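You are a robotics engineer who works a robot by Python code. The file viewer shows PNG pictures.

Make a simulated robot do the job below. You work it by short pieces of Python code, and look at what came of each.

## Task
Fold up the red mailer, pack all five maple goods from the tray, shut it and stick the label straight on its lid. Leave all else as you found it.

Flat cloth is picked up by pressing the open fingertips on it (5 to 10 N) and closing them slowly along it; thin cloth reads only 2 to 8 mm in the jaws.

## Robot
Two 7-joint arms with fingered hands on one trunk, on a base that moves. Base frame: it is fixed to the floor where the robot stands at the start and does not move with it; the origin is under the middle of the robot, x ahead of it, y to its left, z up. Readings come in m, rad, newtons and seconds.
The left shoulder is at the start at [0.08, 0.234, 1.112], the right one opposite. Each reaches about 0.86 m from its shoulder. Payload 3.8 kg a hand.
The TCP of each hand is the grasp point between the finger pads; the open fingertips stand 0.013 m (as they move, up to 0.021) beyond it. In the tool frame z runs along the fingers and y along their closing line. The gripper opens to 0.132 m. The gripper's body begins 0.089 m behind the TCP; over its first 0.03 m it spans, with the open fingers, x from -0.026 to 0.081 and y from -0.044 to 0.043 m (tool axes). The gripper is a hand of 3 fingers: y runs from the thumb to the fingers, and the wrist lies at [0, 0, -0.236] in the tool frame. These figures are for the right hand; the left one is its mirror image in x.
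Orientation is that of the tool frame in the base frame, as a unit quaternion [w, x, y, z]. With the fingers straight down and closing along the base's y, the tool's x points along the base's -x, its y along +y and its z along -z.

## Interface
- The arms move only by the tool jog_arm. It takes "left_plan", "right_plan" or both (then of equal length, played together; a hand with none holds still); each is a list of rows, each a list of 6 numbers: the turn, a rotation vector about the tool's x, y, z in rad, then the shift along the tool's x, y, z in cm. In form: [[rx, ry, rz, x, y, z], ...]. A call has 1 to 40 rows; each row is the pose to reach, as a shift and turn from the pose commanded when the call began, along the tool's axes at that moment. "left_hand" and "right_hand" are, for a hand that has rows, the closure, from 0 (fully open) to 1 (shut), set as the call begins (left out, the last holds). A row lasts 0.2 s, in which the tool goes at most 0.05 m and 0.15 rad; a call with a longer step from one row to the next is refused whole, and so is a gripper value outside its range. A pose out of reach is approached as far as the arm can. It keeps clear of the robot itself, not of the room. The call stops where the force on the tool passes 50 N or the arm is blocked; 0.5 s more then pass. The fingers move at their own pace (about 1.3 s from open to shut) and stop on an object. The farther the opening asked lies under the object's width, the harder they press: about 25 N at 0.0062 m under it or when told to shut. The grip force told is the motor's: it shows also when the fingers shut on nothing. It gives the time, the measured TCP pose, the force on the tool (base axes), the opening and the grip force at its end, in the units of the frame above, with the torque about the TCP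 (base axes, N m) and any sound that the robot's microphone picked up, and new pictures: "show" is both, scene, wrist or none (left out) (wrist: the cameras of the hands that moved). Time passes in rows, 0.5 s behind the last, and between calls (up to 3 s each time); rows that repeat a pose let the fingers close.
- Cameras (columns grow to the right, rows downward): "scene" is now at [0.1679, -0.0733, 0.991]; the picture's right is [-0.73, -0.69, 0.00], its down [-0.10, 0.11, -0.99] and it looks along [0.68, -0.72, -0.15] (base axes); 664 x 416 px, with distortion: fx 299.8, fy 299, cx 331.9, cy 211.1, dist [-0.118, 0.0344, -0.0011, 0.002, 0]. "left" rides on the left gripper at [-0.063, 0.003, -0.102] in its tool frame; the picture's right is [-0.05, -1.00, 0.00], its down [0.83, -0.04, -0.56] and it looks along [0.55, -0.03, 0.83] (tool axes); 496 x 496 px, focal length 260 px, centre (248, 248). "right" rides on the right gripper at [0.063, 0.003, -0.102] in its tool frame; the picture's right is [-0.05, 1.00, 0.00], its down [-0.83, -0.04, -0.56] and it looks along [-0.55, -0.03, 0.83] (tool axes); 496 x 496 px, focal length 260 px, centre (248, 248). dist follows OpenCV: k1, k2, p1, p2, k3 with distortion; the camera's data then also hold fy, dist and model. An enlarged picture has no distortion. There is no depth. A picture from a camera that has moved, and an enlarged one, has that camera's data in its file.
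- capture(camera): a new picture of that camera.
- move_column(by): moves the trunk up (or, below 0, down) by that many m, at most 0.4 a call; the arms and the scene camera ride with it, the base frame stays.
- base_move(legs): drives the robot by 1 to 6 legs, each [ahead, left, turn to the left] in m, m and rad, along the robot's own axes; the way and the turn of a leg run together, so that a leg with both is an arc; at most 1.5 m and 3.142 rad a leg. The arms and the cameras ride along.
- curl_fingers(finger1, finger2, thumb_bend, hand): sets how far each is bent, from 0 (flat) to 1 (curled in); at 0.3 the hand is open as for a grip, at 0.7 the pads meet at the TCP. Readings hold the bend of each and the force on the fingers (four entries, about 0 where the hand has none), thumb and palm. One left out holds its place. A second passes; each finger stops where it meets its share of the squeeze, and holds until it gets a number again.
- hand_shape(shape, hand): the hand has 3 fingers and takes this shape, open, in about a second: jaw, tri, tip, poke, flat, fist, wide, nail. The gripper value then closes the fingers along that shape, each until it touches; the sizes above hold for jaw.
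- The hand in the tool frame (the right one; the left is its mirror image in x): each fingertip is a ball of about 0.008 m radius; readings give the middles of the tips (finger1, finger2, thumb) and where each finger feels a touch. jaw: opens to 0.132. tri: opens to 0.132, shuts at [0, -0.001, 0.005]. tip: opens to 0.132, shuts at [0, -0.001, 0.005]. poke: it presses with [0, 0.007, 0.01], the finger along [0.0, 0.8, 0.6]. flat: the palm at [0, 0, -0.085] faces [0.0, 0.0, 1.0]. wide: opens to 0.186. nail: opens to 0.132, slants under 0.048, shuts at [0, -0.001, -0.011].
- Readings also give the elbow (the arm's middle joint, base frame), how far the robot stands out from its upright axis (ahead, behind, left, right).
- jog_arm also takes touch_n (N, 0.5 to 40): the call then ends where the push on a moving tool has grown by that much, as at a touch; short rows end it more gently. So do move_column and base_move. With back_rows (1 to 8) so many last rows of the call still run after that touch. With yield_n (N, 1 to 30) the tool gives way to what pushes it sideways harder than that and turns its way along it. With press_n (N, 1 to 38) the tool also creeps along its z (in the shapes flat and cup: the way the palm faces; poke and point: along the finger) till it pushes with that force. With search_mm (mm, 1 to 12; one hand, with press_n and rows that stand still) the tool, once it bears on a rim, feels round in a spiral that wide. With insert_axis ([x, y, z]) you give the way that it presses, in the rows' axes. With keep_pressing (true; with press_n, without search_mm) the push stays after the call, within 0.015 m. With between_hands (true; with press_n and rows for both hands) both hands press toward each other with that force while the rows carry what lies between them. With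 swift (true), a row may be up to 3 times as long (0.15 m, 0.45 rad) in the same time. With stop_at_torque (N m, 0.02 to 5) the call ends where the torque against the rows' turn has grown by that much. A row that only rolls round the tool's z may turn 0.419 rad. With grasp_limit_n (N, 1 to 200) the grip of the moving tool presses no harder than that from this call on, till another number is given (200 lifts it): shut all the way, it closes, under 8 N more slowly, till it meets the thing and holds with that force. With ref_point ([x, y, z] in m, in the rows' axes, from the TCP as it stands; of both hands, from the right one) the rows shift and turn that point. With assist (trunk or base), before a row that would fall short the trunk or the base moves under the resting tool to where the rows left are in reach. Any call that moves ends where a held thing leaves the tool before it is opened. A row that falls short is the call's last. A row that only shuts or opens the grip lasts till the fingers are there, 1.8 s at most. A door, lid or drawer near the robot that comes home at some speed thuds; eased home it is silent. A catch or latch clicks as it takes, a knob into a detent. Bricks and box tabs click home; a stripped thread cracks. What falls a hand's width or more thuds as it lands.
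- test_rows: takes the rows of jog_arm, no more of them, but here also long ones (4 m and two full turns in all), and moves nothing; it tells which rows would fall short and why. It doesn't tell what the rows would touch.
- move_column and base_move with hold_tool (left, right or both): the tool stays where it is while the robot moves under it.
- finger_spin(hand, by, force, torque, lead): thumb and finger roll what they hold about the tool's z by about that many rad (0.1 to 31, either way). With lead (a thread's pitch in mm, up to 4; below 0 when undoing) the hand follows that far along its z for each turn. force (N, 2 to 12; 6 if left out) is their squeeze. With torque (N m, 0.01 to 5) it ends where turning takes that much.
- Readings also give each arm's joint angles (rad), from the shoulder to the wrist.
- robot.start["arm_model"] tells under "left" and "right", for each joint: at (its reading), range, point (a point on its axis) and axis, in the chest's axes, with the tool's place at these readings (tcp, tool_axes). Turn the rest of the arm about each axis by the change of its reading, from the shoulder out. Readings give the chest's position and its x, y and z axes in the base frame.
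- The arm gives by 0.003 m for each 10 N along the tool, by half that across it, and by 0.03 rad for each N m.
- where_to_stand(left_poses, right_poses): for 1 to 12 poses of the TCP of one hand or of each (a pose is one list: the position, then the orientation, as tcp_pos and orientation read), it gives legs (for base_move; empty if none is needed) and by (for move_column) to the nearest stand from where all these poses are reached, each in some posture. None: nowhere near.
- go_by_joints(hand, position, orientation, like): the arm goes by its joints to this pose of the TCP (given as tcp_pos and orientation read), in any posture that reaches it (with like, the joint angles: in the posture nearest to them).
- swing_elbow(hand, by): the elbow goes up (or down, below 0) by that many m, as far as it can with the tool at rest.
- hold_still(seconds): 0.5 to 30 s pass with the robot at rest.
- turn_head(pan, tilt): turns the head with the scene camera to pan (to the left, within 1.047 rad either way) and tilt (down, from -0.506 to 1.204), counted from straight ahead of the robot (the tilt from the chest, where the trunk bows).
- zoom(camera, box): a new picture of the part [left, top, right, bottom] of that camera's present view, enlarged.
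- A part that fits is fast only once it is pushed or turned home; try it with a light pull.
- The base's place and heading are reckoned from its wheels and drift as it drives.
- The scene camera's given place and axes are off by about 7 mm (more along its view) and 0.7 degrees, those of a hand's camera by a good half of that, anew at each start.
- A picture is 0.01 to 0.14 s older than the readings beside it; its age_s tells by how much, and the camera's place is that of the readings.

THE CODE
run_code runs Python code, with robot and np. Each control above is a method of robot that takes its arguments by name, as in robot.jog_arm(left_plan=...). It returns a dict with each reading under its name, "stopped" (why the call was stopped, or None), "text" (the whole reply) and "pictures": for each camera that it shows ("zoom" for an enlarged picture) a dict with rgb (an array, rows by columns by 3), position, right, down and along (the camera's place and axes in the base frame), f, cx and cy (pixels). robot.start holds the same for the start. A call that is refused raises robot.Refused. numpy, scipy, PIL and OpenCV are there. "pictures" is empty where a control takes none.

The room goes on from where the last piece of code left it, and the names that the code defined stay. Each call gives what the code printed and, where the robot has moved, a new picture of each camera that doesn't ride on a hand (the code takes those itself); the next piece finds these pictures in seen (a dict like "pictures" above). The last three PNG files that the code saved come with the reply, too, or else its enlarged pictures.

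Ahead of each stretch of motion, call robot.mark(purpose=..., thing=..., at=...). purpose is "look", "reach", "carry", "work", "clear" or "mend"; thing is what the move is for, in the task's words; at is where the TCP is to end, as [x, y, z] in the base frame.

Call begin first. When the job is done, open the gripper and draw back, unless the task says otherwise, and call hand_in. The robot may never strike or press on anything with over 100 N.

Request:
begin()

```text
The code runs in /workdir/runs/start0.
time_s: 0.0
left_tcp_pos: [0.5032, -0.0593, 0.9588]
left_orientation: [0.0, 0.0, 1.0, 0.0]
left_ft_force: [0.5, 0.1, 0.2]
left_torque: [0.01, 0.0, 0.01]
left_grip_width: 0.132
left_grip_force: 0.0
left_shape: jaw
left_bend: [0.3, 0.3, 0.3]
left_finger forces: [0.1, 0.0, 0.0, 0.0, 0.0, 0.0]
left_fingertips: [[-0.0115, 0.0741, 0.0052], [0.0127, 0.0738, 0.0048], [0.0003, -0.0751, 0.0036]]
left_joint angles: [2.087, 0.494, -1.225, 1.344, -1.463, 1.689, -0.257]
left_elbow: [0.3971, 0.2187, 1.1577]
right_tcp_pos: [0.3814, -0.444, 0.9998]
right_orientation: [0.0, 0.001, 1.0, 0.0]
right_ft_force: [-0.5, -0.2, -0.2]
right_torque: [-0.02, -0.01, 0.03]
right_grip_width: 0.1319
right_grip_force: 0.1
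right_shape: jaw
right_bend: [0.3, 0.3, 0.3]
right_finger forces: [0.0, 0.0, 0.0, 0.0, 0.0, 0.1]
right_fingertips: [[0.0115, 0.074, 0.0056], [-0.0122, 0.0738, 0.0049], [0.0011, -0.075, 0.0049]]
right_joint angles: [0.122, 1.792, 0.609, 1.892, -1.279, 1.789, 2.056]
right_elbow: [0.1138, -0.5551, 1.1631]
trunk travel left (down, up): [-0.4, 0.082]
robot x, y, heading: [-0.0013, -0.0015, -0.005]
stands out: [0.591, 0.28, 0.306, 0.623]
chest position: [0.0333, -0.0009, 1.1006]
chest axes: [[0.9148, 0.0, -0.4039], [0.0, 1.0, 0.0], [0.4039, 0.0, 0.9148]]
head pan, tilt: [-0.813, 0.148]
at 0 s; pictures: scene
```

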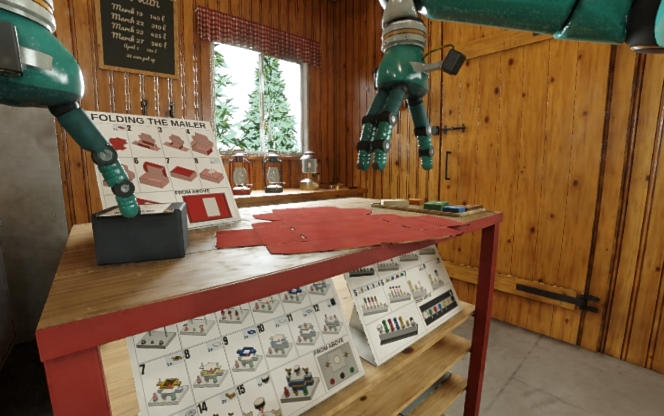

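```python
print(robot.start.keys())
print({k:v for k,v in robot.start.items() if k not in ('pictures','text')})
from PIL import Image
def save(p,name):
    Image.fromarray(p['rgb']).save(name)
r=robot.zoom(camera='scene',box=[80,100,250,240]); save(r['pictures']['zoom'],'z1.png'); print(r['text'])
r=robot.zoom(camera='scene',box=[200,170,520,290]); save(r['pictures']['zoom'],'z2.png')
r=robot.zoom(camera='scene',box=[360,170,510,250]); save(r['pictures']['zoom'],'z3.png')
print(r['pictures']['zoom']['rgb'].shape)
```

```text
dict_keys(['stopped', 'text', 'time_s', 'left_tcp_pos', 'left_orientation', 'left_ft_force', 'left_torque', 'left_grip_width', 'left_grip_force', 'left_shape', 'left_bend', 'left_finger forces', 'left_fingertips', 'left_joint angles', 'left_elbow', 'right_tcp_pos', 'right_orientation', 'right_ft_force', 'right_torque', 'right_grip_width', 'right_grip_force', 'right_shape', 'right_bend', 'right_finger forces', 'right_fingertips', 'right_joint angles', 'right_elbow', 'trunk travel left (down, up)', 'robot x, y, heading', 'stands out', 'chest position', 'chest axes', 'head pan, tilt', 'pictures', 'arm_model'])
{'stopped': None, 'time_s': 0.0, 'left_tcp_pos': [0.5032, -0.0593, 0.9588], 'left_orientation': [0.0, 0.0, 1.0, 0.0], 'left_ft_force': [0.5, 0.1, 0.2], 'left_torque': [0.01, 0.0, 0.01], 'left_grip_width': 0.132, 'left_grip_force': 0.0, 'left_shape': 'jaw', 'left_bend': [0.3, 0.3, 0.3], 'left_finger forces': [0.1, 0.0, 0.0, 0.0, 0.0, 0.0], 'left_fingertips': [[-0.0115, 0.0741, 0.0052], [0.0127, 0.0738, 0.0048], [0.0003, -0.0751, 0.0036]], 'left_joint angles': [2.087, 0.494, -1.225, 1.344, -1.463, 1.689, -0.257], 'left_elbow': [0.3971, 0.2187, 1.1577], 'right_tcp_pos': [0.3814, -0.444, 0.9998], 'right_orientation': [0.0, 0.001, 1.0, 0.0], 'right_ft_force':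 [-0.5, -0.2, -0.2], 'right_torque': [-0.02, -0.01, 0.03], 'right_grip_width': 0.1319, 'right_grip_force': 0.1, 'right_shape': 'jaw', 'right_bend': [0.3, 0.3, 0.3], 'right_finger forces': [0.0, 0.0, 0.0, 0.0, 0.0, 0.1], 'right_fingertips': [[0.0115, 0.074, 0.0056], [-0.0122, 0.0738, 0.0049], [0.0011, -0.075, 0.0049]], 'right_joint angles': [0.122, 1.792, 0.609, 1.892, -1.279, 1.789, 2.056], 'right_elbow': [0.1138, -0.5551, 1.1631], 'trunk travel left (down, up)': [-0.4, 0.082], 'robot x, y, heading': [-0.0013, -0.0015, -0.005], 'stands out': [0.591, 0.28, 0.306, 0.623], 'chest position': [0.0333, -0.0009, 1.1006], 'chest axes': [[0.9148, 0.0, -0.4039], [0.0, 1.0, 0.0], [0.4039, 0.0, 0.9148]], 'head pan, tilt': [-0.813, 0.148], 'arm_model': {'left': {'at': [2.08654, 0.49463, -1.2247, 1.3439, -1.46276, 1.68861, -0.25621], 'range': [[-1.15192, 2.96706], [-0.40143, 2.56563], [-2.56563, 2.56563], [0.03491, 2.51327], [-2.86234, 2.86234], [-2.00713, 2.00713], [-3.00197, 3.00197]], 'point': [[0.02, 0.1739, 0.0], [0.0377, 0.2339, 0.0291], [0.1203, 0.2379, 0.0793], [0.3126, 0.2179, 0.1994], [0.3547, 0.1343, 0.2337], [0.3918, -0.0601, 0.276], [0.414, -0.0601, 0.2257]], 'axis': [[0.0, -0.9553, -0.2955], [-0.4932, -0.2571, 0.831], [-0.8535, -0.0417, -0.5195], [0.5211, -0.0858, -0.8492], [-0.1831, 0.9606, -0.2093], [0.885, 0.2537, 0.3904], [-0.4036, 0.0, 0.9149]], 'slides': [False, False, False, False, False, False, False], 'tcp': [0.4872, -0.0601, 0.0598], 'tool_axes': [[-0.9149, -0.0004, -0.4036], [-0.0003, 1.0, -0.0002], [0.4036, 0.0, -0.9149]]}, 'right': {'at': [0.12182, 1.7921, 0.60982, 1.89264, -1.28002, 1.78861, 2.05565], 'range': [[-1.15192, 2.96706], [-0.40143, 2.56563], [-2.56563, 2.56563], [0.03491, 2.51327], [-2.86234, 2.86234], [-2.00713, 2.00713], [-3.00197, 3.00197]], 'point':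 [[0.02, -0.1739, 0.0], [0.0225, -0.2429, 0.0001], [0.0234, -0.3372, 0.0214], [0.0476, -0.5528, 0.0903], [0.1218, -0.5355, 0.1546], [0.2641, -0.4435, 0.2653], [0.2863, -0.4435, 0.215]], 'axis': [[0.0, -0.9553, 0.2955], [-0.9926, -0.0359, -0.1161], [0.0096, -0.9755, 0.22], [-0.6677, 0.1575, 0.7275], [0.7031, 0.4545, 0.5469], [-0.4257, 0.8851, -0.1882], [0.4042, -0.0001, -0.9147]], 'slides': [False, False, False, False, False, False, False], 'tcp': [0.3596, -0.4435, 0.0491], 'tool_axes': [[-0.9147, 0.0007, -0.4042], [0.0007, 1.0, 0.0001], [0.4042, -0.0001, -0.9147]]}}}
2.70 times; it has an f, cx and cy of its own
(415, 664, 3)
at 0 s; pictures: z1.png, z2.png, z3.png
```

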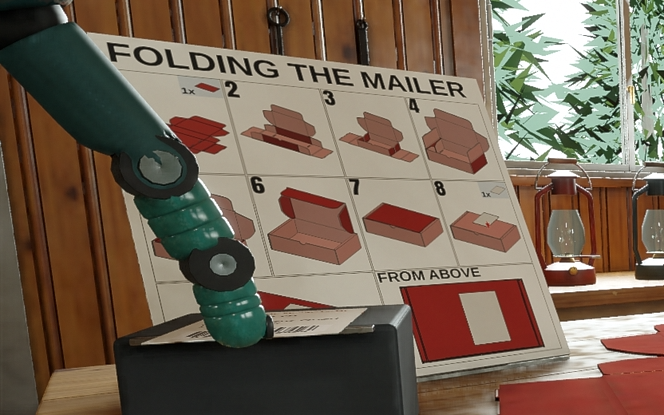

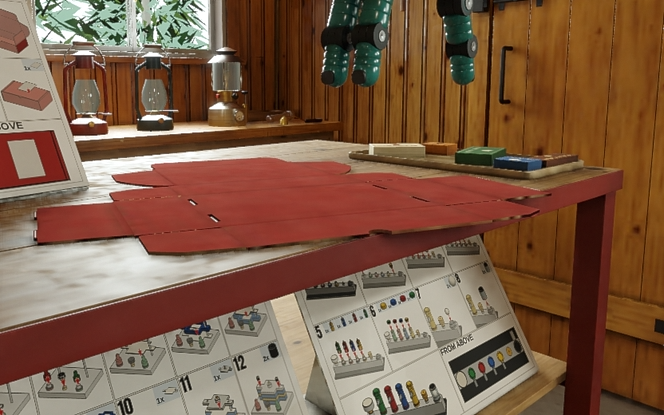

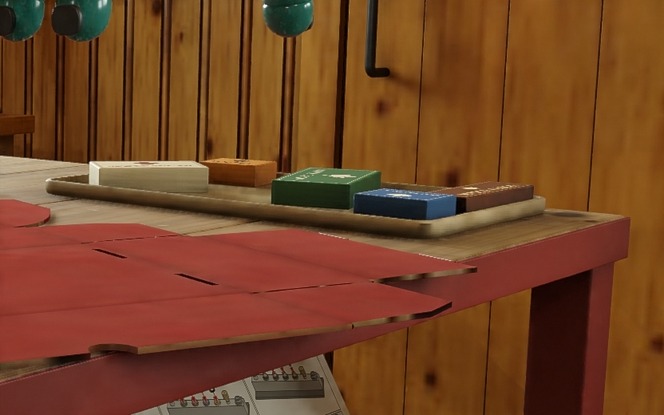

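```python
for c in ('left','right'):
    r=robot.capture(camera=c); p=r['pictures'][c]; save(p,f'c_{c}.png'); print({k:v for k,v in p.items() if k!='rgb'})
print({k:v for k,v in robot.start['pictures']['scene'].items() if k!='rgb'})
r=robot.zoom(camera='scene',box=[110,115,220,185]); save(r['pictures']['zoom'],'z1.png'); print(r['text'])
```

```text
{'position': array([ 0.5682, -0.0554,  1.0593]), 'right': array([ 5.140e-02, -9.986e-01, -3.000e-04]), 'down': array([-0.8304, -0.0429,  0.5556]), 'along': array([-0.5548, -0.0284, -0.8314]), 'f': 260.0, 'cx': 248.0, 'cy': 248.0, 'age_s': 0.038}
{'position': array([ 0.3194, -0.44  ,  1.1026]), 'right': array([0.0542, 0.9985, 0.0011]), 'down': array([ 0.8305, -0.0457,  0.555 ]), 'along': array([ 0.5542, -0.0292, -0.8318]), 'f': 260.0, 'cx': 248.0, 'cy': 248.0, 'age_s': 0.029}
{'position': array([ 0.1679, -0.0733,  0.991 ]), 'right': array([-0.7267, -0.687 ,  0.    ]), 'down': array([-0.1011,  0.1069, -0.9891]), 'along': array([ 0.6795, -0.7188, -0.1471]), 'f': 299.8, 'cx': 331.9, 'cy': 211.1, 'fy': 299.0, 'dist': array([-0.118 ,  0.0344, -0.0011,  0.002 ,  0.    ]), 'model': 'radial', 'age_s': 0.049}
5.29 times; it has an f, cx and cy of its own
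at 0 s; pictures: c_left.png, c_right.png, z1.png
```

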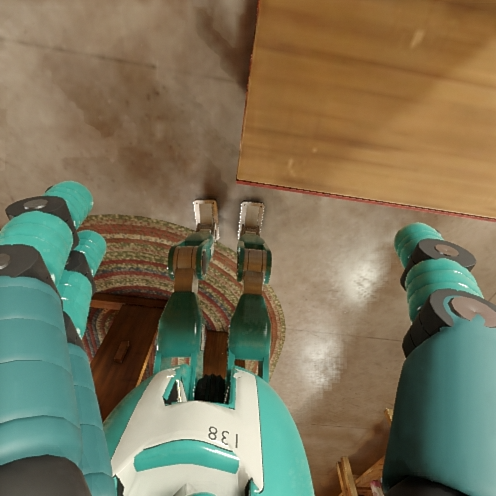

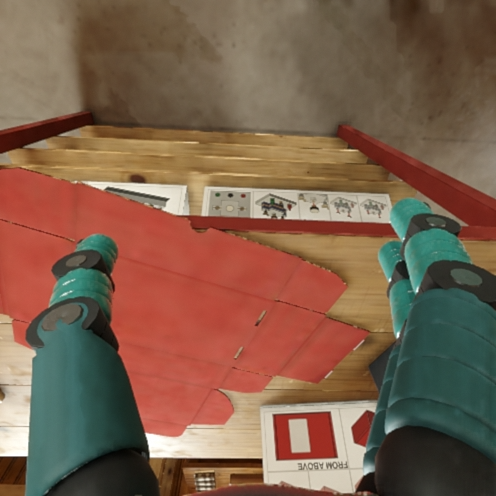

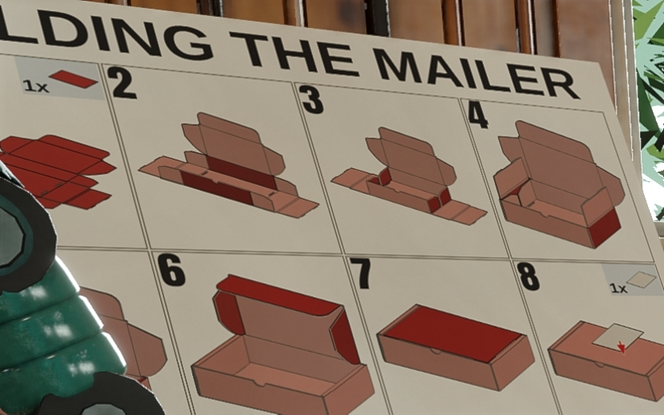

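```python
import cv2, os
from scipy.spatial.transform import Rotation as Rot
np.set_printoptions(precision=4,suppress=True,linewidth=150)
def ray(p,u,v):
    x=(u-p['cx'])/p['f']; y=(v-p['cy'])/p.get('fy',p['f'])
    if 'dist' in p and p['dist'] is not None:
        K=np.array([[p['f'],0,p['cx']],[0,p.get('fy',p['f']),p['cy']],[0,0,1.]])
        q=cv2.undistortPointsIter(np.array([[[u,v]]],float),K,np.array(p['dist'],float),None,None,(3,50,1e-9))[0,0]; x,y=q
    d=x*np.array(p['right'])+y*np.array(p['down'])+np.array(p['along'])
    return np.array(p['position']),d/np.linalg.norm(d)
def onz(p,u,v,z):
    o,d=ray(p,u,v); return o+d*(z-o[2])/d[2]
def proj(p,P):
    P=np.atleast_2d(P)-np.array(p['position'])
    z=P@np.array(p['along']); x=P@np.array(p['right'])/z; y=P@np.array(p['down'])/z
    if 'dist' in p and p['dist'] is not None:
        k1,k2,p1,p2,k3=p['dist']; r2=x*x+y*y; f=1+k1*r2+k2*r2**2+k3*r2**3
        x,y=x*f+2*p1*x*y+p2*(r2+2*x*x), y*f+p1*(r2+2*y*y)+2*p2*x*y
    out=np.stack([x*p['f']+p['cx'],y*p.get('fy',p['f'])+p['cy']],-1)
    out[z<=0.005]=-1e4
    return out
def tri(*obs):
    A=np.zeros((3,3));b=np.zeros(3);R=[]
    for p,u,v in obs:
        o,d=ray(p,u,v);M=np.eye(3)-np.outer(d,d);A+=M;b+=M@o;R.append((o,M))
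    X=np.linalg.solve(A,b)
    return X,[round(float(np.linalg.norm(M@(X-o))),4) for o,M in R]
def ortho(p,z,x0,x1,y0,y1,res=0.001,grid=0.05):
    xs=np.arange(x1,x0,-res); ys=np.arange(y1,y0,-res)
    X,Y=np.meshgrid(xs,ys,indexing='ij')
    uv=proj(p,np.stack([X.ravel(),Y.ravel(),np.full(X.size,z)],-1)).reshape(*X.shape,2).astype(np.float32)
    im=cv2.remap(p['rgb'],uv[...,0],uv[...,1],cv2.INTER_CUBIC)
    if grid:
        for x in np.arange(np.ceil(x0/grid)*grid,x1,grid):
            r=int(round((x1-x)/res)); cv2.line(im,(0,r),(12,r),(0,255,255),1); cv2.putText(im,f'{x:.2f}',(14,r+4),0,0.38,(0,255,255),1)
            for y in np.arange(np.ceil(y0/grid)*grid,y1,grid):
                cv2.circle(im,(int(round((y1-y)/res)),r),1,(0,255,255),-1)
        for y in np.arange(np.ceil(y0/grid)*grid,y1,grid):
            c=int(round((y1-y)/res)); cv2.line(im,(c,0),(c,12),(0,255,255),1); cv2.putText(im,f'{y:.2f}',(c-18,24),0,0.38,(0,255,255),1)
    return im
def sv(im,name): Image.fromarray(im).save(name)
S0=robot.start['pictures']['scene']; R0=robot.capture(camera='right')['pictures']['right']; L0=robot.capture(camera='left')['pictures']['left']
Z1=robot.zoom(camera='right',box=[200,220,400,420])['pictures']['zoom']; save(Z1,'z1.png')
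Z2=robot.zoom(camera='scene',box=[205,195,365,265])['pictures']['zoom']; save(Z2,'z2.png')
Z3=robot.zoom(camera='right',box=[0,150,220,370])['pictures']['zoom']; save(Z3,'z3.png')
print(Z1['rgb'].shape,Z2['rgb'].shape)
```

```text
(496, 496, 3) (415, 664, 3)
at 0 s; pictures: z1.png, z2.png, z3.png
```

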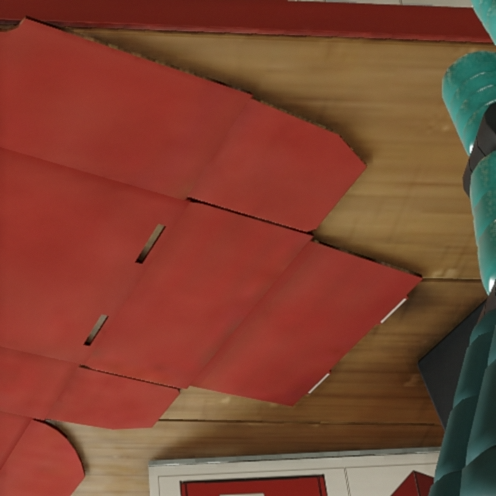

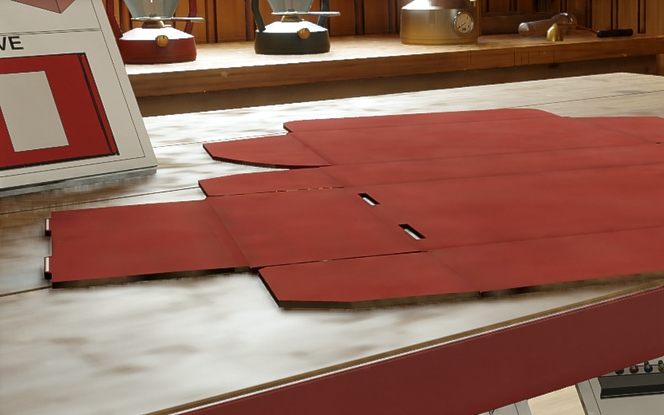

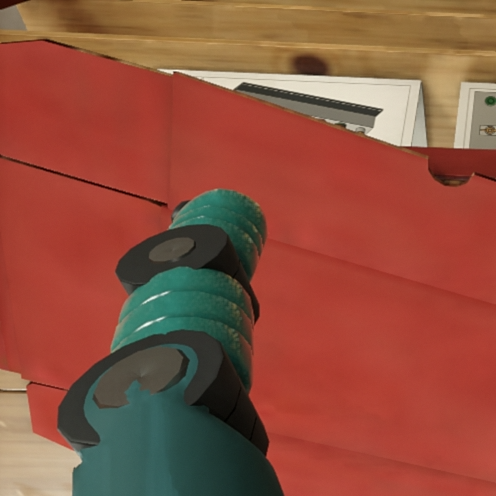

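```python
pairs={'earcorner':((366,165),(277,302)),'slot1':((150,244),(412,231)),'slot2':((96,330),(369,199)),'inner_front':((422,276),(51,282)),'inner_back':((296,404),(52,212)),'earF_in':((312,232),(259,269)),'earB':((180,390),(199,180))}
for k,(a,b) in pairs.items():
    print(k,tri((Z1,*a),(Z2,*b)))
zt=0.85
```

```text
earcorner (array([ 0.5427, -0.3295,  0.8603]), [0.0021, 0.0021])
slot1 (array([ 0.592 , -0.439 ,  0.8614]), [0.0029, 0.0029])
slot2 (array([ 0.6671, -0.4742,  0.861 ]), [0.0033, 0.0033])
inner_front (array([ 0.6307, -0.2837,  0.8602]), [0.0016, 0.0016])
inner_back (array([ 0.7581, -0.3439,  0.8611]), [0.003, 0.003])
earF_in (array([ 0.5881, -0.3518,  0.861 ]), [0.0028, 0.0028])
earB (array([ 0.7395, -0.4207,  0.8649]), [0.0023, 0.0023])
at 0 s; pictures: none, as the robot has not moved
```

```python
sv(ortho(R0,0.861,0.30,1.05,-1.1,-0.05,0.0012),'o1.png')
sv(ortho(S0,0.861,0.30,1.15,-1.3,-0.05,0.0014),'o2.png')
sv(ortho(L0,0.858,0.30,0.8,-0.4,0.1,0.001),'o3.png')
```

```text
at 0 s; pictures: o1.png, o2.png, o3.png
```

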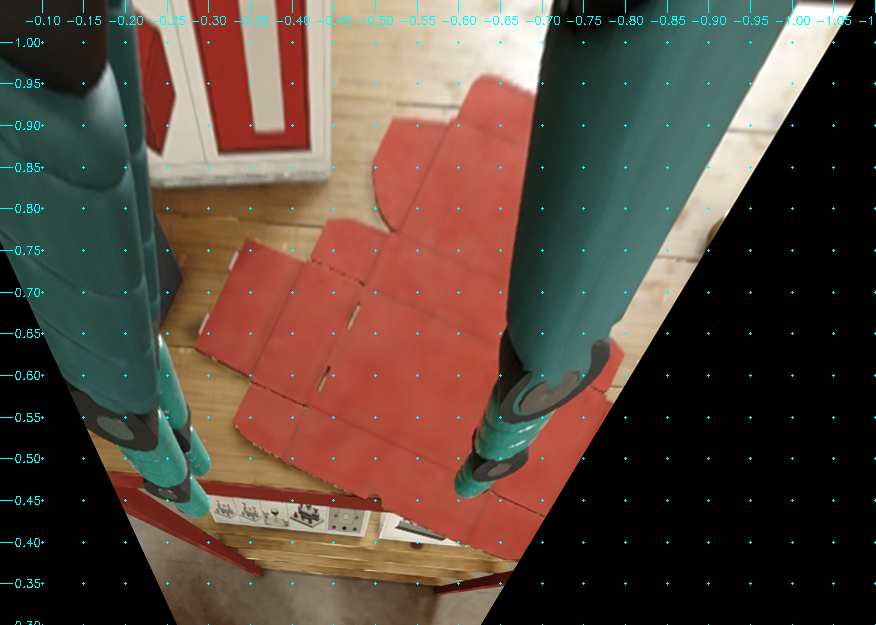

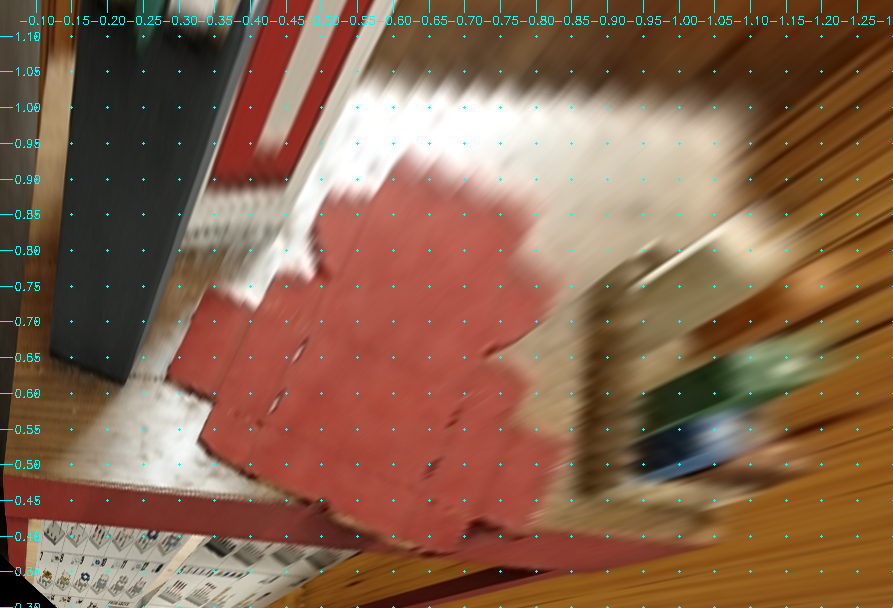

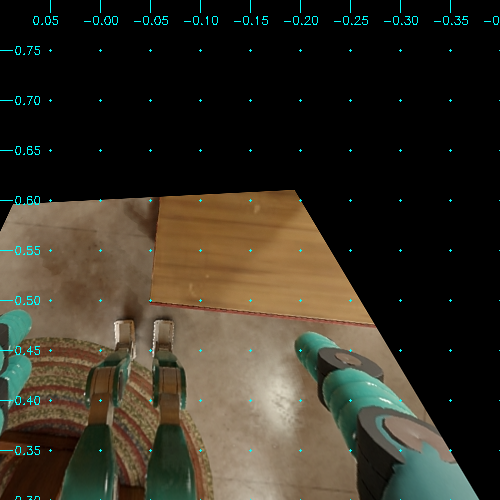

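```python
Za=robot.zoom(camera='scene',box=[210,205,320,262])['pictures']['zoom']; save(Za,'z1.png')
Zb=robot.zoom(camera='scene',box=[375,200,485,255])['pictures']['zoom']; save(Zb,'z2.png')
Zc=robot.zoom(camera='scene',box=[85,185,195,270])['pictures']['zoom']; save(Zc,'z3.png')
print(onz(L0,205,200,0.0),onz(L0,252,202,0.0),onz(L0,205,250,0.3))
```

```text
[0.1032 0.1087 0.    ] [ 0.1044 -0.0966  0.    ] [0.0452 0.0698 0.3   ]
at 0 s; pictures: z1.png, z2.png, z3.png
```

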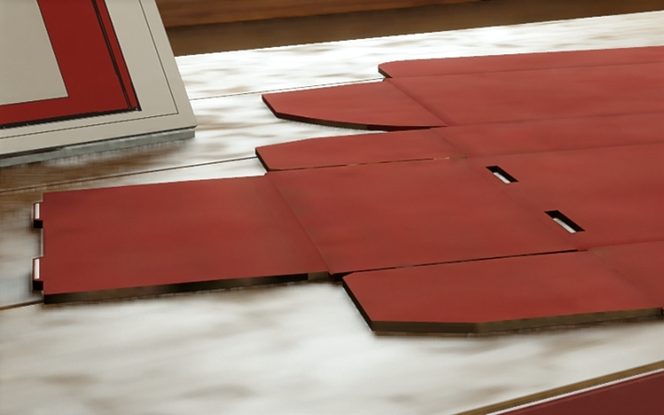

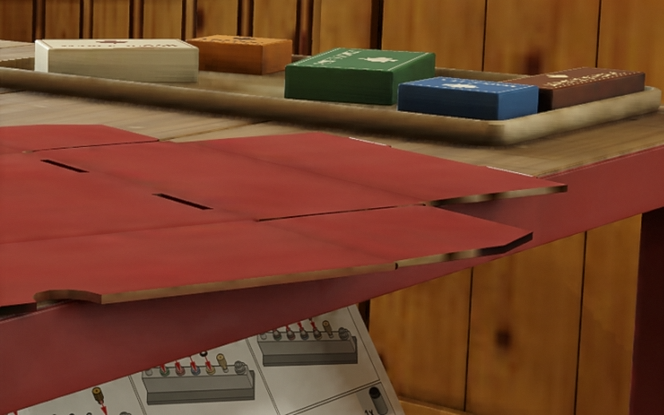

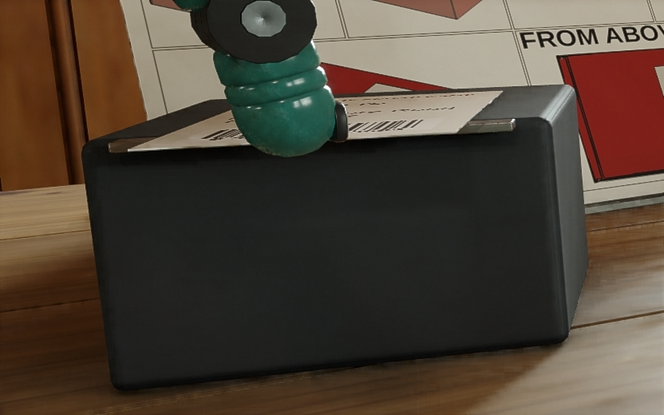

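```python
Za=robot.zoom(camera='scene',box=[345,110,455,180])['pictures']['zoom']; save(Za,'z1.png')
Zb=robot.zoom(camera='scene',box=[290,0,520,180])['pictures']['zoom']; save(Zb,'z2.png')
Zc=robot.zoom(camera='right',box=[250,395,400,496])['pictures']['zoom']; sv(Zc['rgb'][::-1,::-1],'z3.png')
```

```text
at 0 s; pictures: z1.png, z2.png, z3.png
```

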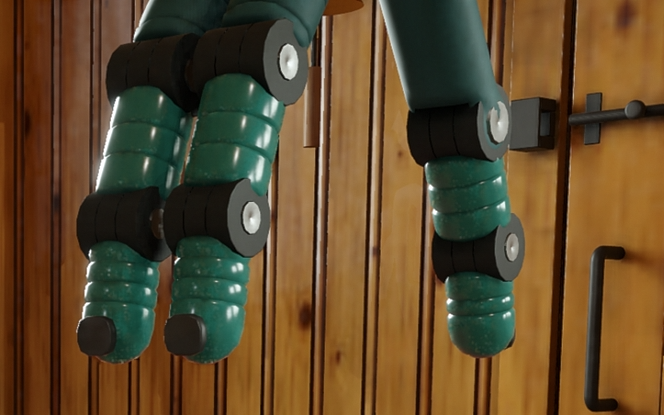

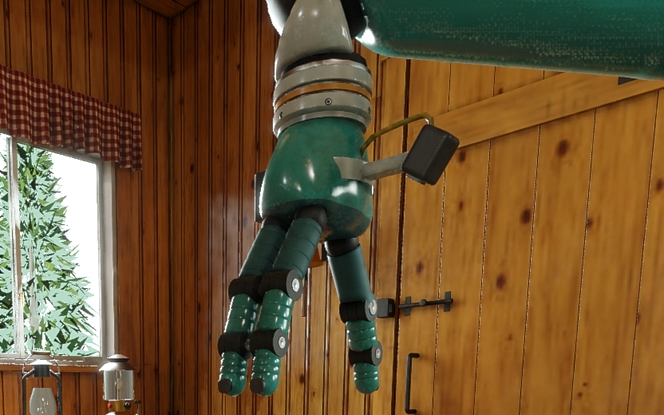

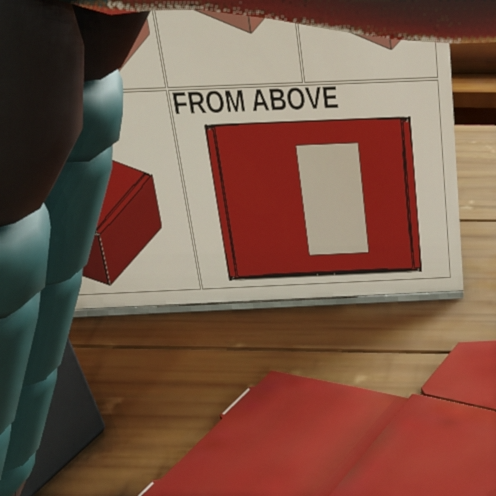

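```python
AM=robot.start['arm_model']
def q2R(q): return Rot.from_quat([q[1],q[2],q[3],q[0]]).as_matrix()
def R2q(R): x,y,z,w=Rot.from_matrix(R).as_quat(); return [float(w),float(x),float(y),float(z)]
def rv(v): return Rot.from_rotvec(v).as_matrix()
def Rx(a): return rv([np.radians(a),0,0])
def Ry(a): return rv([0,np.radians(a),0])
def Rz(a): return rv([0,0,np.radians(a)])
def fk(h,q,full=False):
    m=AM[h]; R=np.eye(3); t=np.zeros(3); pts=[];axs=[]
    for i in range(7):
        a=np.array(m['axis'][i]); a=a/np.linalg.norm(a); p=np.array(m['point'][i])
        pts.append(R@p+t); axs.append(R@a)
        Ri=rv(a*(q[i]-m['at'][i])); t=t+R@(p-Ri@p); R=R@Ri
    T=np.array(m['tool_axes']).T; U,_,V=np.linalg.svd(T); T=U@V
    P=R@np.array(m['tcp'])+t
    return (P,R@T,np.array(pts),np.array(axs)) if full else (P,R@T)
st=robot.start
Cp=np.array(st['chest position']); CR=np.array(st['chest axes']).T
for h in ('left','right'):
    P,R,pts,axs=fk(h,st[h+'_joint angles'],True); print(h,Cp+CR@P,st[h+'_tcp_pos'],R2q(CR@R)); print((CR@pts.T).T+Cp)
    print(np.linalg.norm(pts[3]-pts[1]),np.linalg.norm(pts[5]-pts[3]),np.linalg.norm(P-pts[5]))
O=ortho(R0,0.861,0.36,0.82,-0.82,-0.26,0.0005,grid=None); sv(O,'o1.png')
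```

```text
left [ 0.503  -0.0612  0.9586] [0.5032, -0.0593, 0.9588] [4.520531201744761e-05, 0.0005862207901760376, 0.9999997595420679, 0.00036771928351873233]
[[ 0.0516  0.173   1.0925]
 [ 0.0795  0.233   1.112 ]
 [ 0.1754  0.2369  1.1246]
 [ 0.3998  0.2168  1.1568]
 [ 0.4521  0.1331  1.1712]
 [ 0.5029 -0.0613  1.1949]
 [ 0.503  -0.0613  1.1399]]
0.32377168066712125 0.29903879517831156 0.2363125049590053
right [ 0.3819 -0.4444  1.0001] [0.3814, -0.444, 0.9998] [-0.0005124375574190834, 0.0007804899847765004, 0.9999994854316406, 0.0003967109618277103]
[[ 0.0516 -0.1748  1.0925]
 [ 0.0539 -0.2438  1.0916]
 [ 0.0634 -0.3381  1.1107]
 [ 0.1133 -0.5537  1.1639]
 [ 0.2072 -0.5365  1.1927]
 [ 0.3822 -0.4446  1.2365]
 [ 0.3821 -0.4446  1.1815]]
0.3237345485535317 0.2990714642259846 0.23635289293706407
at 0 s; pictures: o1.png
```

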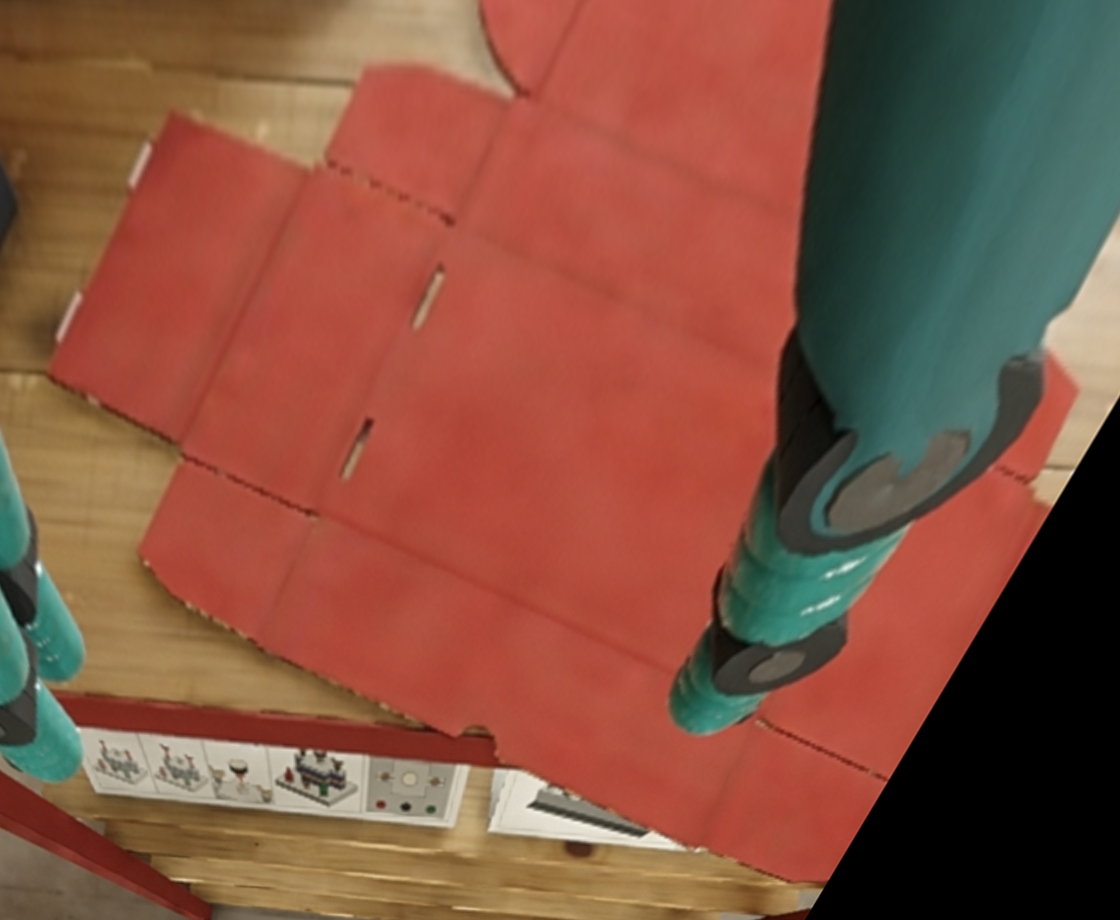

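```python
def brief(r,hands=('left','right')):
    s=f"t={r['time_s']} stop={r['stopped']}"
    for h in hands:
        if h+'_tcp_pos' in r: s+=f"\n {h}: p={r[h+'_tcp_pos']} q={r[h+'_orientation']} F={r[h+'_ft_force']} w={r[h+'_grip_width']} gf={r[h+'_grip_force']} j={r[h+'_joint angles']}"
    print(s)
def leg_to(r,x,y,th):
    x0,y0,t0=r['robot x, y, heading']; d=np.array([[np.cos(t0),np.sin(t0)],[-np.sin(t0),np.cos(t0)]])@np.array([x-x0,y-y0]); t=th-t0
    if abs(t)>1e-4:
        V=np.array([[np.sin(t),-(1-np.cos(t))],[1-np.cos(t),np.sin(t)]])/t; d=np.linalg.solve(V,d)
    return [float(d[0]),float(d[1]),float(t)]
robot.mark(purpose='reach',thing='red mailer',at=[0.58,-0.626,1.04])
r=robot.move_column(by=0.08); print(r['text'])
r=robot.base_move(legs=[leg_to(r,0.150,-0.3585,-0.44)]); print(r['text'])
robot.mark(purpose='look',thing='red mailer',at=r['left_tcp_pos'])
r=robot.turn_head(pan=0.0,tilt=0.35); last=r; print(r['text']); print({k:v for k,v in r['pictures']['scene'].items() if k!='rgb'})
```

```text
time_s: 1.6
left_tcp_pos: [0.5045, -0.0608, 1.0346]
left_orientation: [-0.005, 0.001, 1.0, 0.001]
left_ft_force: [0.4, -0.3, 0.7]
left_torque: [-0.02, 0.02, 0.03]
left_grip_width: 0.132
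left_grip_force: 0.1
left_shape: jaw
left_bend: [0.3, 0.3, 0.3]
left_finger forces: [0.0, 0.0, 0.0, 0.0, 0.0, 0.1]
left_fingertips: [[-0.0115, 0.0741, 0.0052], [0.0127, 0.0738, 0.0048], [0.0003, -0.0751, 0.0036]]
left_joint angles: [1.847, 0.333, -1.281, 1.042, -1.436, 1.644, -0.475]
left_elbow: [0.3444, 0.1876, 1.2446]
right_tcp_pos: [0.3841, -0.4441, 1.0775]
right_orientation: [-0.003, 0.001, 1.0, 0.0]
right_ft_force: [-0.2, 0.0, 0.3]
right_torque: [-0.01, 0.01, -0.04]
right_grip_width: 0.1319
right_grip_force: 0.0
right_shape: jaw
right_bend: [0.3, 0.3, 0.3]
right_finger forces: [0.0, 0.0, 0.1, 0.0, 0.0, 0.0]
right_fingertips: [[0.0115, 0.074, 0.0056], [-0.0122, 0.0738, 0.0049], [0.0011, -0.075, 0.0049]]
right_joint angles: [-0.267, 2.37, 0.195, 1.695, -0.822, 1.243, 1.731]
right_elbow: [0.0953, -0.4674, 1.3931]
trunk travel left (down, up): [-0.48, 0.002]
robot x, y, heading: [-0.0012, -0.0015, -0.005]
stands out: [0.592, 0.28, 0.305, 0.539]
chest position: [-0.0156, 0.0003, 1.1818]
chest axes: [[0.9916, 0.0001, -0.1297], [-0.0001, 1.0, 0.0003], [0.1297, -0.0003, 0.9916]]
head pan, tilt: [-0.813, 0.148]
time_s: 5.3
left_tcp_pos: [0.5884, -0.62, 1.0391]
left_orientation: [-0.001, 0.215, 0.977, 0.001]
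left_ft_force: [0.3, 0.1, 0.1]
left_torque: [0.01, 0.01, 0.02]
left_grip_width: 0.132
left_grip_force: 0.0
left_shape: jaw
left_bend: [0.3, 0.3, 0.3]
left_finger forces: [0.0, 0.0, 0.0, 0.0, 0.0, 0.1]
left_fingertips: [[-0.0115, 0.0741, 0.0052], [0.0127, 0.0738, 0.0048], [0.0003, -0.0751, 0.0036]]
left_joint angles: [1.85, 0.335, -1.279, 1.047, -1.436, 1.644, -0.471]
left_elbow: [0.5452, -0.3246, 1.2505]
right_tcp_pos: [0.3184, -0.9174, 1.0795]
right_orientation: [0.0, 0.216, 0.976, -0.001]
right_ft_force: [0.1, -0.5, 0.2]
right_torque: [-0.01, 0.01, 0.0]
right_grip_width: 0.1319
right_grip_force: 0.2
right_shape: jaw
right_bend: [0.3, 0.3, 0.3]
right_finger forces: [0.0, 0.1, 0.1, 0.0, 0.0, 0.0]
right_fingertips: [[0.0115, 0.074, 0.0056], [-0.0122, 0.0738, 0.0049], [0.0011, -0.075, 0.0049]]
right_joint angles: [-0.258, 2.367, 0.194, 1.698, -0.827, 1.246, 1.733]
right_elbow: [0.0457, -0.8176, 1.3928]
trunk travel left (down, up): [-0.48, 0.001]
robot x, y, heading: [0.1506, -0.3532, -0.437]
stands out: [0.591, 0.28, 0.305, 0.54]
chest position: [0.1407, -0.3483, 1.1822]
chest axes: [[0.9006, -0.4154, -0.128], [0.4189, 0.908, 0.0003], [0.1161, -0.0539, 0.9918]]
head pan, tilt: [-0.813, 0.148]
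time_s: 6.9
left_tcp_pos: [0.5885, -0.6199, 1.0393]
left_orientation: [-0.001, 0.215, 0.977, 0.001]
left_ft_force: [-0.5, -0.7, 1.1]
left_torque: [-0.02, 0.04, 0.0]
left_grip_width: 0.132
left_grip_force: 0.0
left_shape: jaw
left_bend: [0.3, 0.3, 0.3]
left_finger forces: [0.0, 0.1, 0.0, 0.0, 0.1, 0.0]
left_fingertips: [[-0.0115, 0.0741, 0.0052], [0.0127, 0.0738, 0.0048], [0.0003, -0.0751, 0.0036]]
left_joint angles: [1.85, 0.335, -1.279, 1.047, -1.436, 1.644, -0.471]
left_elbow: [0.5452, -0.3246, 1.2505]
right_tcp_pos: [0.3185, -0.9173, 1.0798]
right_orientation: [0.0, 0.216, 0.976, -0.001]
right_ft_force: [2.0, -0.3, -0.5]
right_torque: [-0.01, -0.01, -0.03]
right_grip_width: 0.1319
right_grip_force: 0.0
right_shape: jaw
right_bend: [0.3, 0.3, 0.3]
right_finger forces: [0.1, 0.1, 0.0, 0.1, 0.1, 0.0]
right_fingertips: [[0.0115, 0.074, 0.0056], [-0.0122, 0.0738, 0.0049], [0.0011, -0.075, 0.0049]]
right_joint angles: [-0.258, 2.367, 0.194, 1.698, -0.827, 1.246, 1.733]
right_elbow: [0.0473, -0.8205, 1.3924]
trunk travel left (down, up): [-0.48, 0.001]
robot x, y, heading: [0.1507, -0.3533, -0.437]
stands out: [0.591, 0.28, 0.305, 0.539]
chest position: [0.1408, -0.3481, 1.1822]
chest axes: [[0.9005, -0.4155, -0.128], [0.419, 0.908, 0.0], [0.1162, -0.0536, 0.9918]]
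head pan, tilt: [-0.002, 0.351]
{'position': array([ 0.3457, -0.4427,  1.0797]), 'right': array([-0.4207, -0.9072,  0.    ]), 'down': array([-0.3115,  0.1444, -0.9392]), 'along': array([ 0.8521, -0.3951, -0.3433]), 'f': 299.8, 'cx': 331.9, 'cy': 211.1, 'fy': 299.0, 'dist': array([-0.118 ,  0.0344, -0.0011,  0.002 ,  0.    ]), 'model': 'radial', 'age_s': 0.03}
at 7 s; pictures: scene
```

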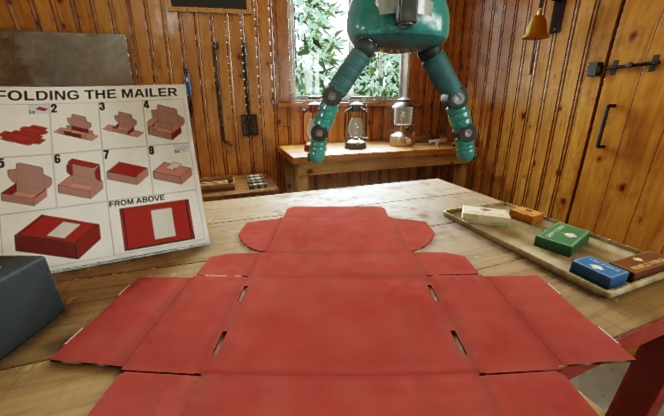

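```python
S1=robot.capture(camera='scene')['pictures']['scene']
Za=robot.zoom(camera='scene',box=[0,85,200,205])['pictures']['zoom']; save(Za,'z1.png')
Zb=robot.zoom(camera='scene',box=[0,190,210,275])['pictures']['zoom']; save(Zb,'z2.png'); Zsign=Zb
Zc=robot.zoom(camera='scene',box=[440,180,664,320])['pictures']['zoom']; save(Zc,'z3.png'); Ztray1=Zc
L1=robot.capture(camera='left')['pictures']['left']
```

```text
at 7 s; pictures: z1.png, z2.png, z3.png
```

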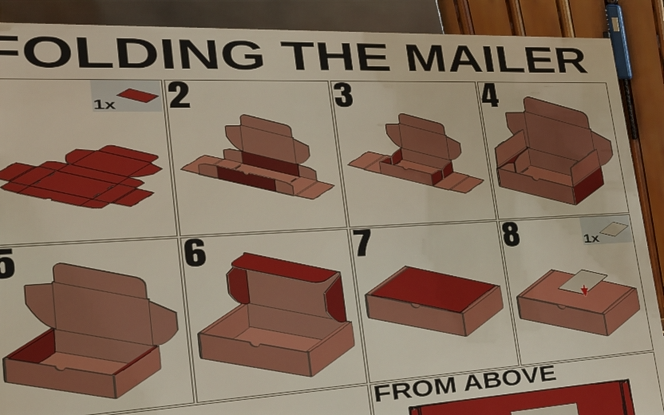

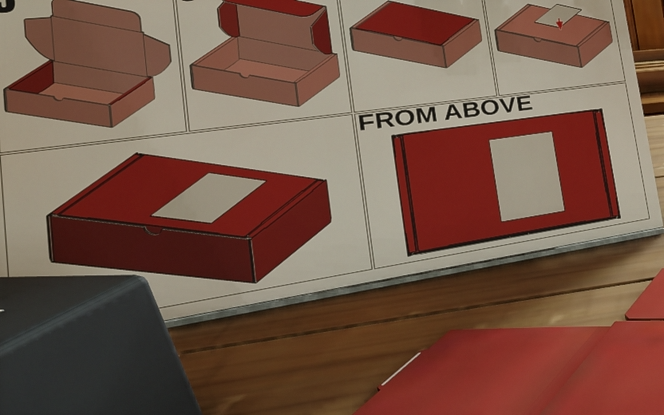

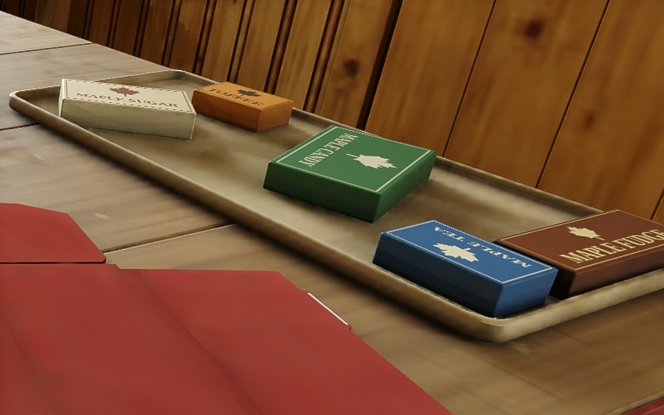

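```python
class Frame:
    def __init__(s,o,yaw): s.o=np.array(o,float); s.yaw=yaw; s.R=Rz(yaw)
    def w(s,p): return np.asarray(p,float)@s.R.T+s.o
    def l(s,P): return (np.asarray(P,float)-s.o)@s.R
    def cam(s,p):
        q=dict(p); q['position']=s.l(p['position'])
        for k in ('right','down','along'): q[k]=s.R.T@np.array(p[k])
        return q
B=Frame([0.5845,-0.563,0.858],-25.2)
sv(ortho(B.cam(S1),0.003,-0.18,0.42,-0.35,0.35,0.0007),'o1.png')
sv(ortho(B.cam(L1),0.003,-0.2,0.2,-0.35,0.35,0.0007),'o2.png')
save(L1,'c_left.png')
```

```text
at 7 s; pictures: o1.png, o2.png, c_left.png
```

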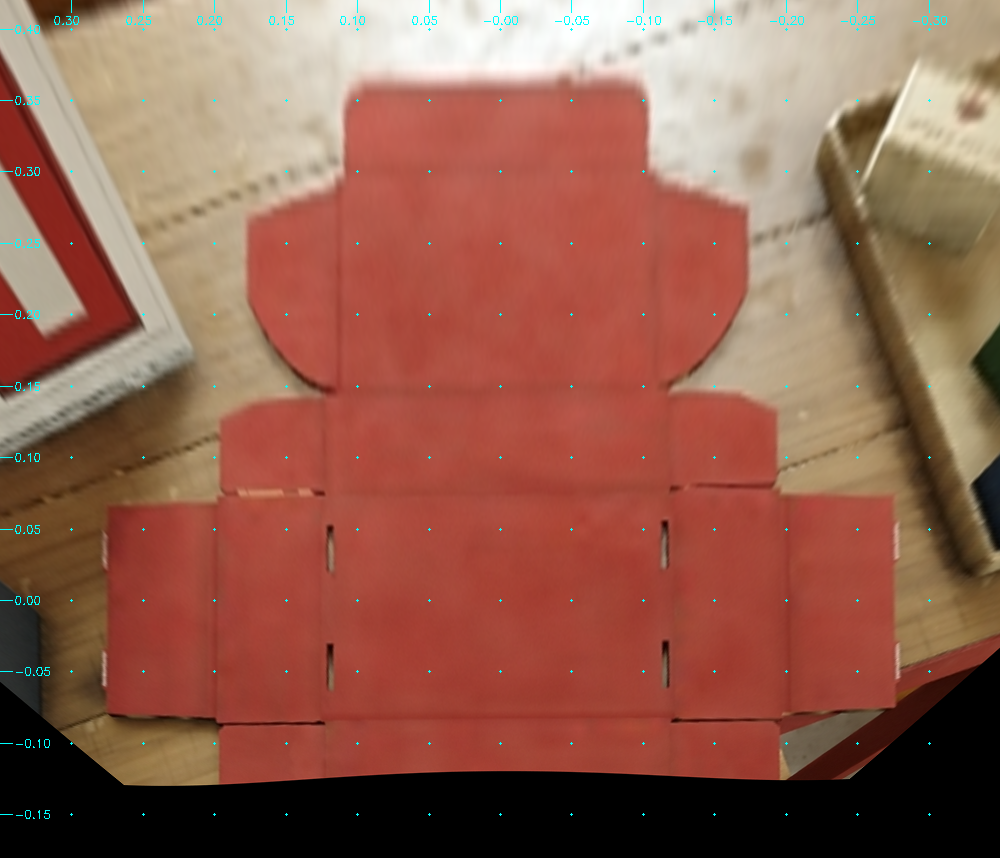

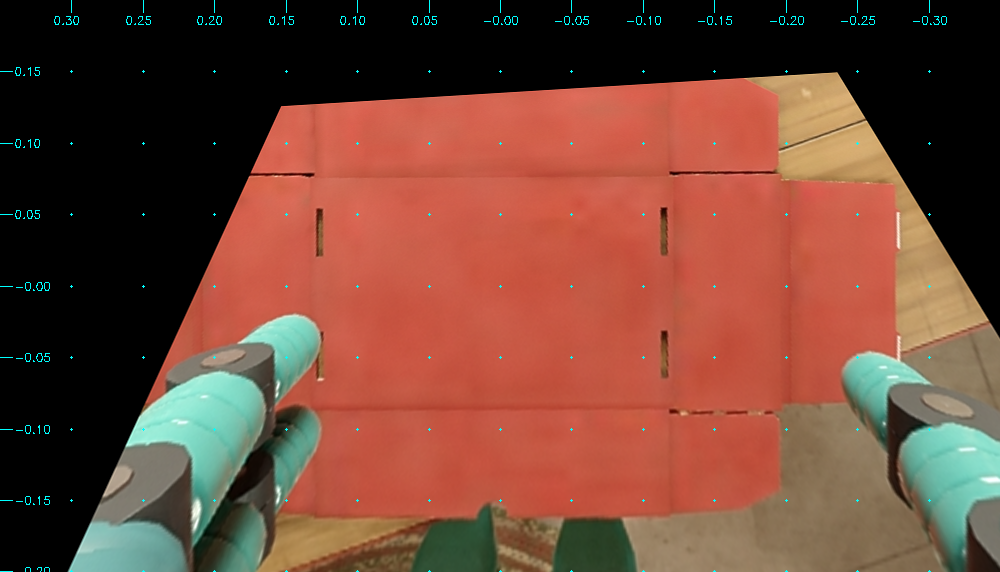

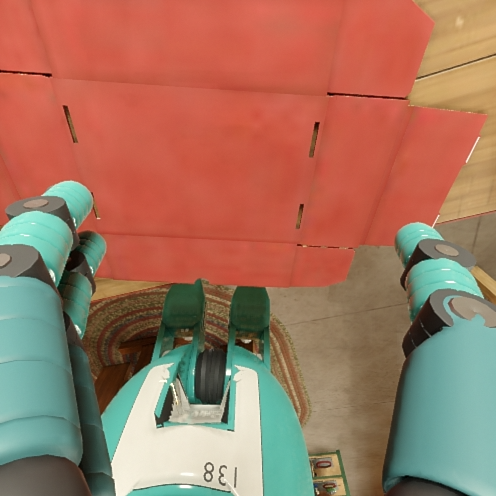

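```python
B=Frame(B.w([-0.004,0.003,0]),-25.2)
from scipy.spatial.transform import Slerp
from scipy.interpolate import PchipInterpolator
CMD={}
def upd(r,reset=('left','right')):
    global last
    last=r
    for h in reset:
        CMD[h]=(np.array(r[h+'_tcp_pos']),q2R(r[h+'_orientation']))
upd(last)
def pose(h,F=None,r=None):
    r=r or last; F=F or B
    return F.l(r[h+'_tcp_pos']),F.R.T@q2R(r[h+'_orientation'])
def cmd(h,F=None):
    F=F or B; return F.l(CMD[h][0]),F.R.T@CMD[h][1]
def ori(y,z):
    z=np.array(z,float); z/=np.linalg.norm(z); y=np.array(y,float); y-=z*(y@z); y/=np.linalg.norm(y)
    return np.stack([np.cross(y,z),y,z],1)
def dense(h,wps,F=None,start=None):
    # smooth path through waypoints [(p,R or None)...]
    p0,R0_=start or cmd(h,F); P=[p0];Rs=[R0_]
    for p,R in wps: P.append(np.array(p,float)); Rs.append(Rs[-1] if R is None else R)
    P=np.array(P); rot=Rot.from_matrix(np.array(Rs))
    seg=[max(np.linalg.norm(P[i+1]-P[i])/0.04,(rot[i].inv()*rot[i+1]).magnitude()/0.13,1e-3) for i in range(len(P)-1)]
    s=np.r_[0,np.cumsum(seg)]; t=np.linspace(0,s[-1],600)
    return PchipInterpolator(s,P)(t),Slerp(s,rot)(t)
def timed(PP,RR,v=0.04,w=0.13,n=None,ease=True):
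    d=np.maximum(np.linalg.norm(np.diff(PP,axis=0),axis=1)/v,(RR[:-1].inv()*RR[1:]).magnitude()/w)+1e-9
    c=np.r_[0,np.cumsum(d)]; nn=int(np.ceil(c[-1]))+(1 if ease else 0); nn=max(nn,1)
    if n: nn=max(n,nn)
    wts=np.ones(nn)
    if ease and nn>=3: wts[0]=wts[-1]=0.5
    u=np.cumsum(wts)/wts.sum()*c[-1]; u=np.minimum(u,c[-1])
    return [(np.array([np.interp(x,c,PP[:,k]) for k in range(3)]),Slerp(c,RR)(x).as_matrix()) for x in u]
def torows(h,poses,F=None):
    p0,R0_=cmd(h,F)
    return [[float(x) for x in np.r_[Rot.from_matrix(R0_.T@R).as_rotvec(),100*R0_.T@(p-p0)]] for p,R in poses]
def plan(L=None,R=None,F=None,v=0.04,w=0.13,ease=True,hold=0,n=None):
    D={h:dense(h,x,F) for h,x in (('left',L),('right',R)) if x is not None}
    n=max([len(timed(*D[h],v,w,None,ease)) for h in D]+[n or 0])
    out={h:timed(*D[h],v,w,n,ease) for h in D}
    for h in out: out[h]+=[out[h][-1]]*hold
    return out
def test(pl,F=None):
    r=robot.test_rows(**{h+'_plan':torows(h,pl[h],F) for h in pl}); print(len(list(pl.values())[0]),'rows:',r['text']); return r
def show(r=None,F=None,hands=('left','right')):
    r=r or last; F=F or B
    print('t',r['time_s'],'stopped:',r['stopped'],'sound:',r.get('sound'))
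    for h in hands:
        p,R=pose(h,F,r); print(' ',h,'p',p,'z',R[:,2].round(2),'y',R[:,1].round(2),'F',(F.R.T@np.array(r[h+'_ft_force'])).round(1),'w',r[h+'_grip_width'],'gf',r[h+'_grip_force'],'ff',r[h+'_finger forces'],'j',np.round(r[h+'_joint angles'],2))
def extra(r):
    known=('time_s','left_','right_','trunk travel','robot x','stands out','chest ','head pan')
    for l in r['text'].split('\n'):
        if not l.startswith(known) or 'touch' in l: print('   >',l)
def run(pl,F=None,lh=None,rh=None,quiet=False,**kw):
    F_=F or B
    a={h+'_plan':torows(h,pl[h],F) for h in pl}
    if lh is not None: a['left_hand']=lh
    if rh is not None: a['right_hand']=rh
    r=robot.jog_arm(**a,**kw)
    special=r['stopped'] or any(k in kw for k in ('press_n','yield_n'))
    for h in pl:
        p,R=pl[h][-1]; CMD[h]=(F_.w(p),F_.R@R)
    rs=[h for h in pl if special or np.linalg.norm(CMD[h][0]-np.array(r[h+'_tcp_pos']))>0.012]
    upd(r,rs)
    if not quiet: show(r,F,tuple(pl)); extra(r)
    return r
def mark(purpose,thing,p,F=None): robot.mark(purpose=purpose,thing=thing,at=[float(x) for x in (F or B).w(p)])
def cap(c): return robot.capture(camera=c)['pictures'][c]
def zoomat(c,P,half,name,F=None,p=None):
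    p=p or cap(c); uv=proj(p,(F or B).w(P))[0]; Hh,Ww=p['rgb'].shape[:2]; hw=half; hh=half*Hh/Ww
    u=np.clip(uv[0],hw,Ww-hw); v=np.clip(uv[1],hh,Hh-hh)
    z=robot.zoom(camera=c,box=[float(u-hw),float(v-hh),float(u+hw),float(v+hh)])['pictures']['zoom']; save(z,name); return z
DOWN_FN=ori([-1,0,0],[0,0,-1])   # fingers near, thumb far, cameras outward
DOWN_FL=ori([0,1,0],[0,0,-1])    # fingers left
DOWN_FR=ori([0,-1,0],[0,0,-1])
DOWN_FF=ori([1,0,0],[0,0,-1])
print(pose('left'),pose('right'))
pl=plan(L=[([0.015,0.05,0.04],DOWN_FL)],R=[([-0.15,-0.10,0.07],DOWN_FN)]); test(pl)
Zh=zoomat('scene',pose('left')[0]+[0,0,0.05],130,'z1.png')
```

```text
(array([ 0.0318, -0.0528,  0.1813]), array([[-1.    , -0.0066, -0.0024],
       [-0.0066,  1.    ,  0.0015],
       [ 0.0024,  0.0015, -1.    ]])) (array([-0.0858, -0.4368,  0.2218]), array([[-1.    , -0.0042,  0.0004],
       [-0.0042,  1.    , -0.002 ],
       [-0.0004, -0.002 , -1.    ]]))
14 rows: right hand would fall short: row 11, 12, 13, 14 (row 11: joint 1, 2 at its end (1 is at the shoulder); short by 0.014 m and 0.052 rad; another posture of the arm reaches the last pose; with assist the robot looks for a place from which the rows are in reach)
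left fingertips at the last pose, as now bent (base frame): [[0.658, -0.458, 0.892], [0.637, -0.448, 0.892], [0.584, -0.588, 0.893]]
right fingertips at the last pose, as now bent (base frame): [[0.33, -0.565, 0.924], [0.34, -0.543, 0.924], [0.47, -0.617, 0.925]]
at 7 s; pictures: scene, z1.png
```

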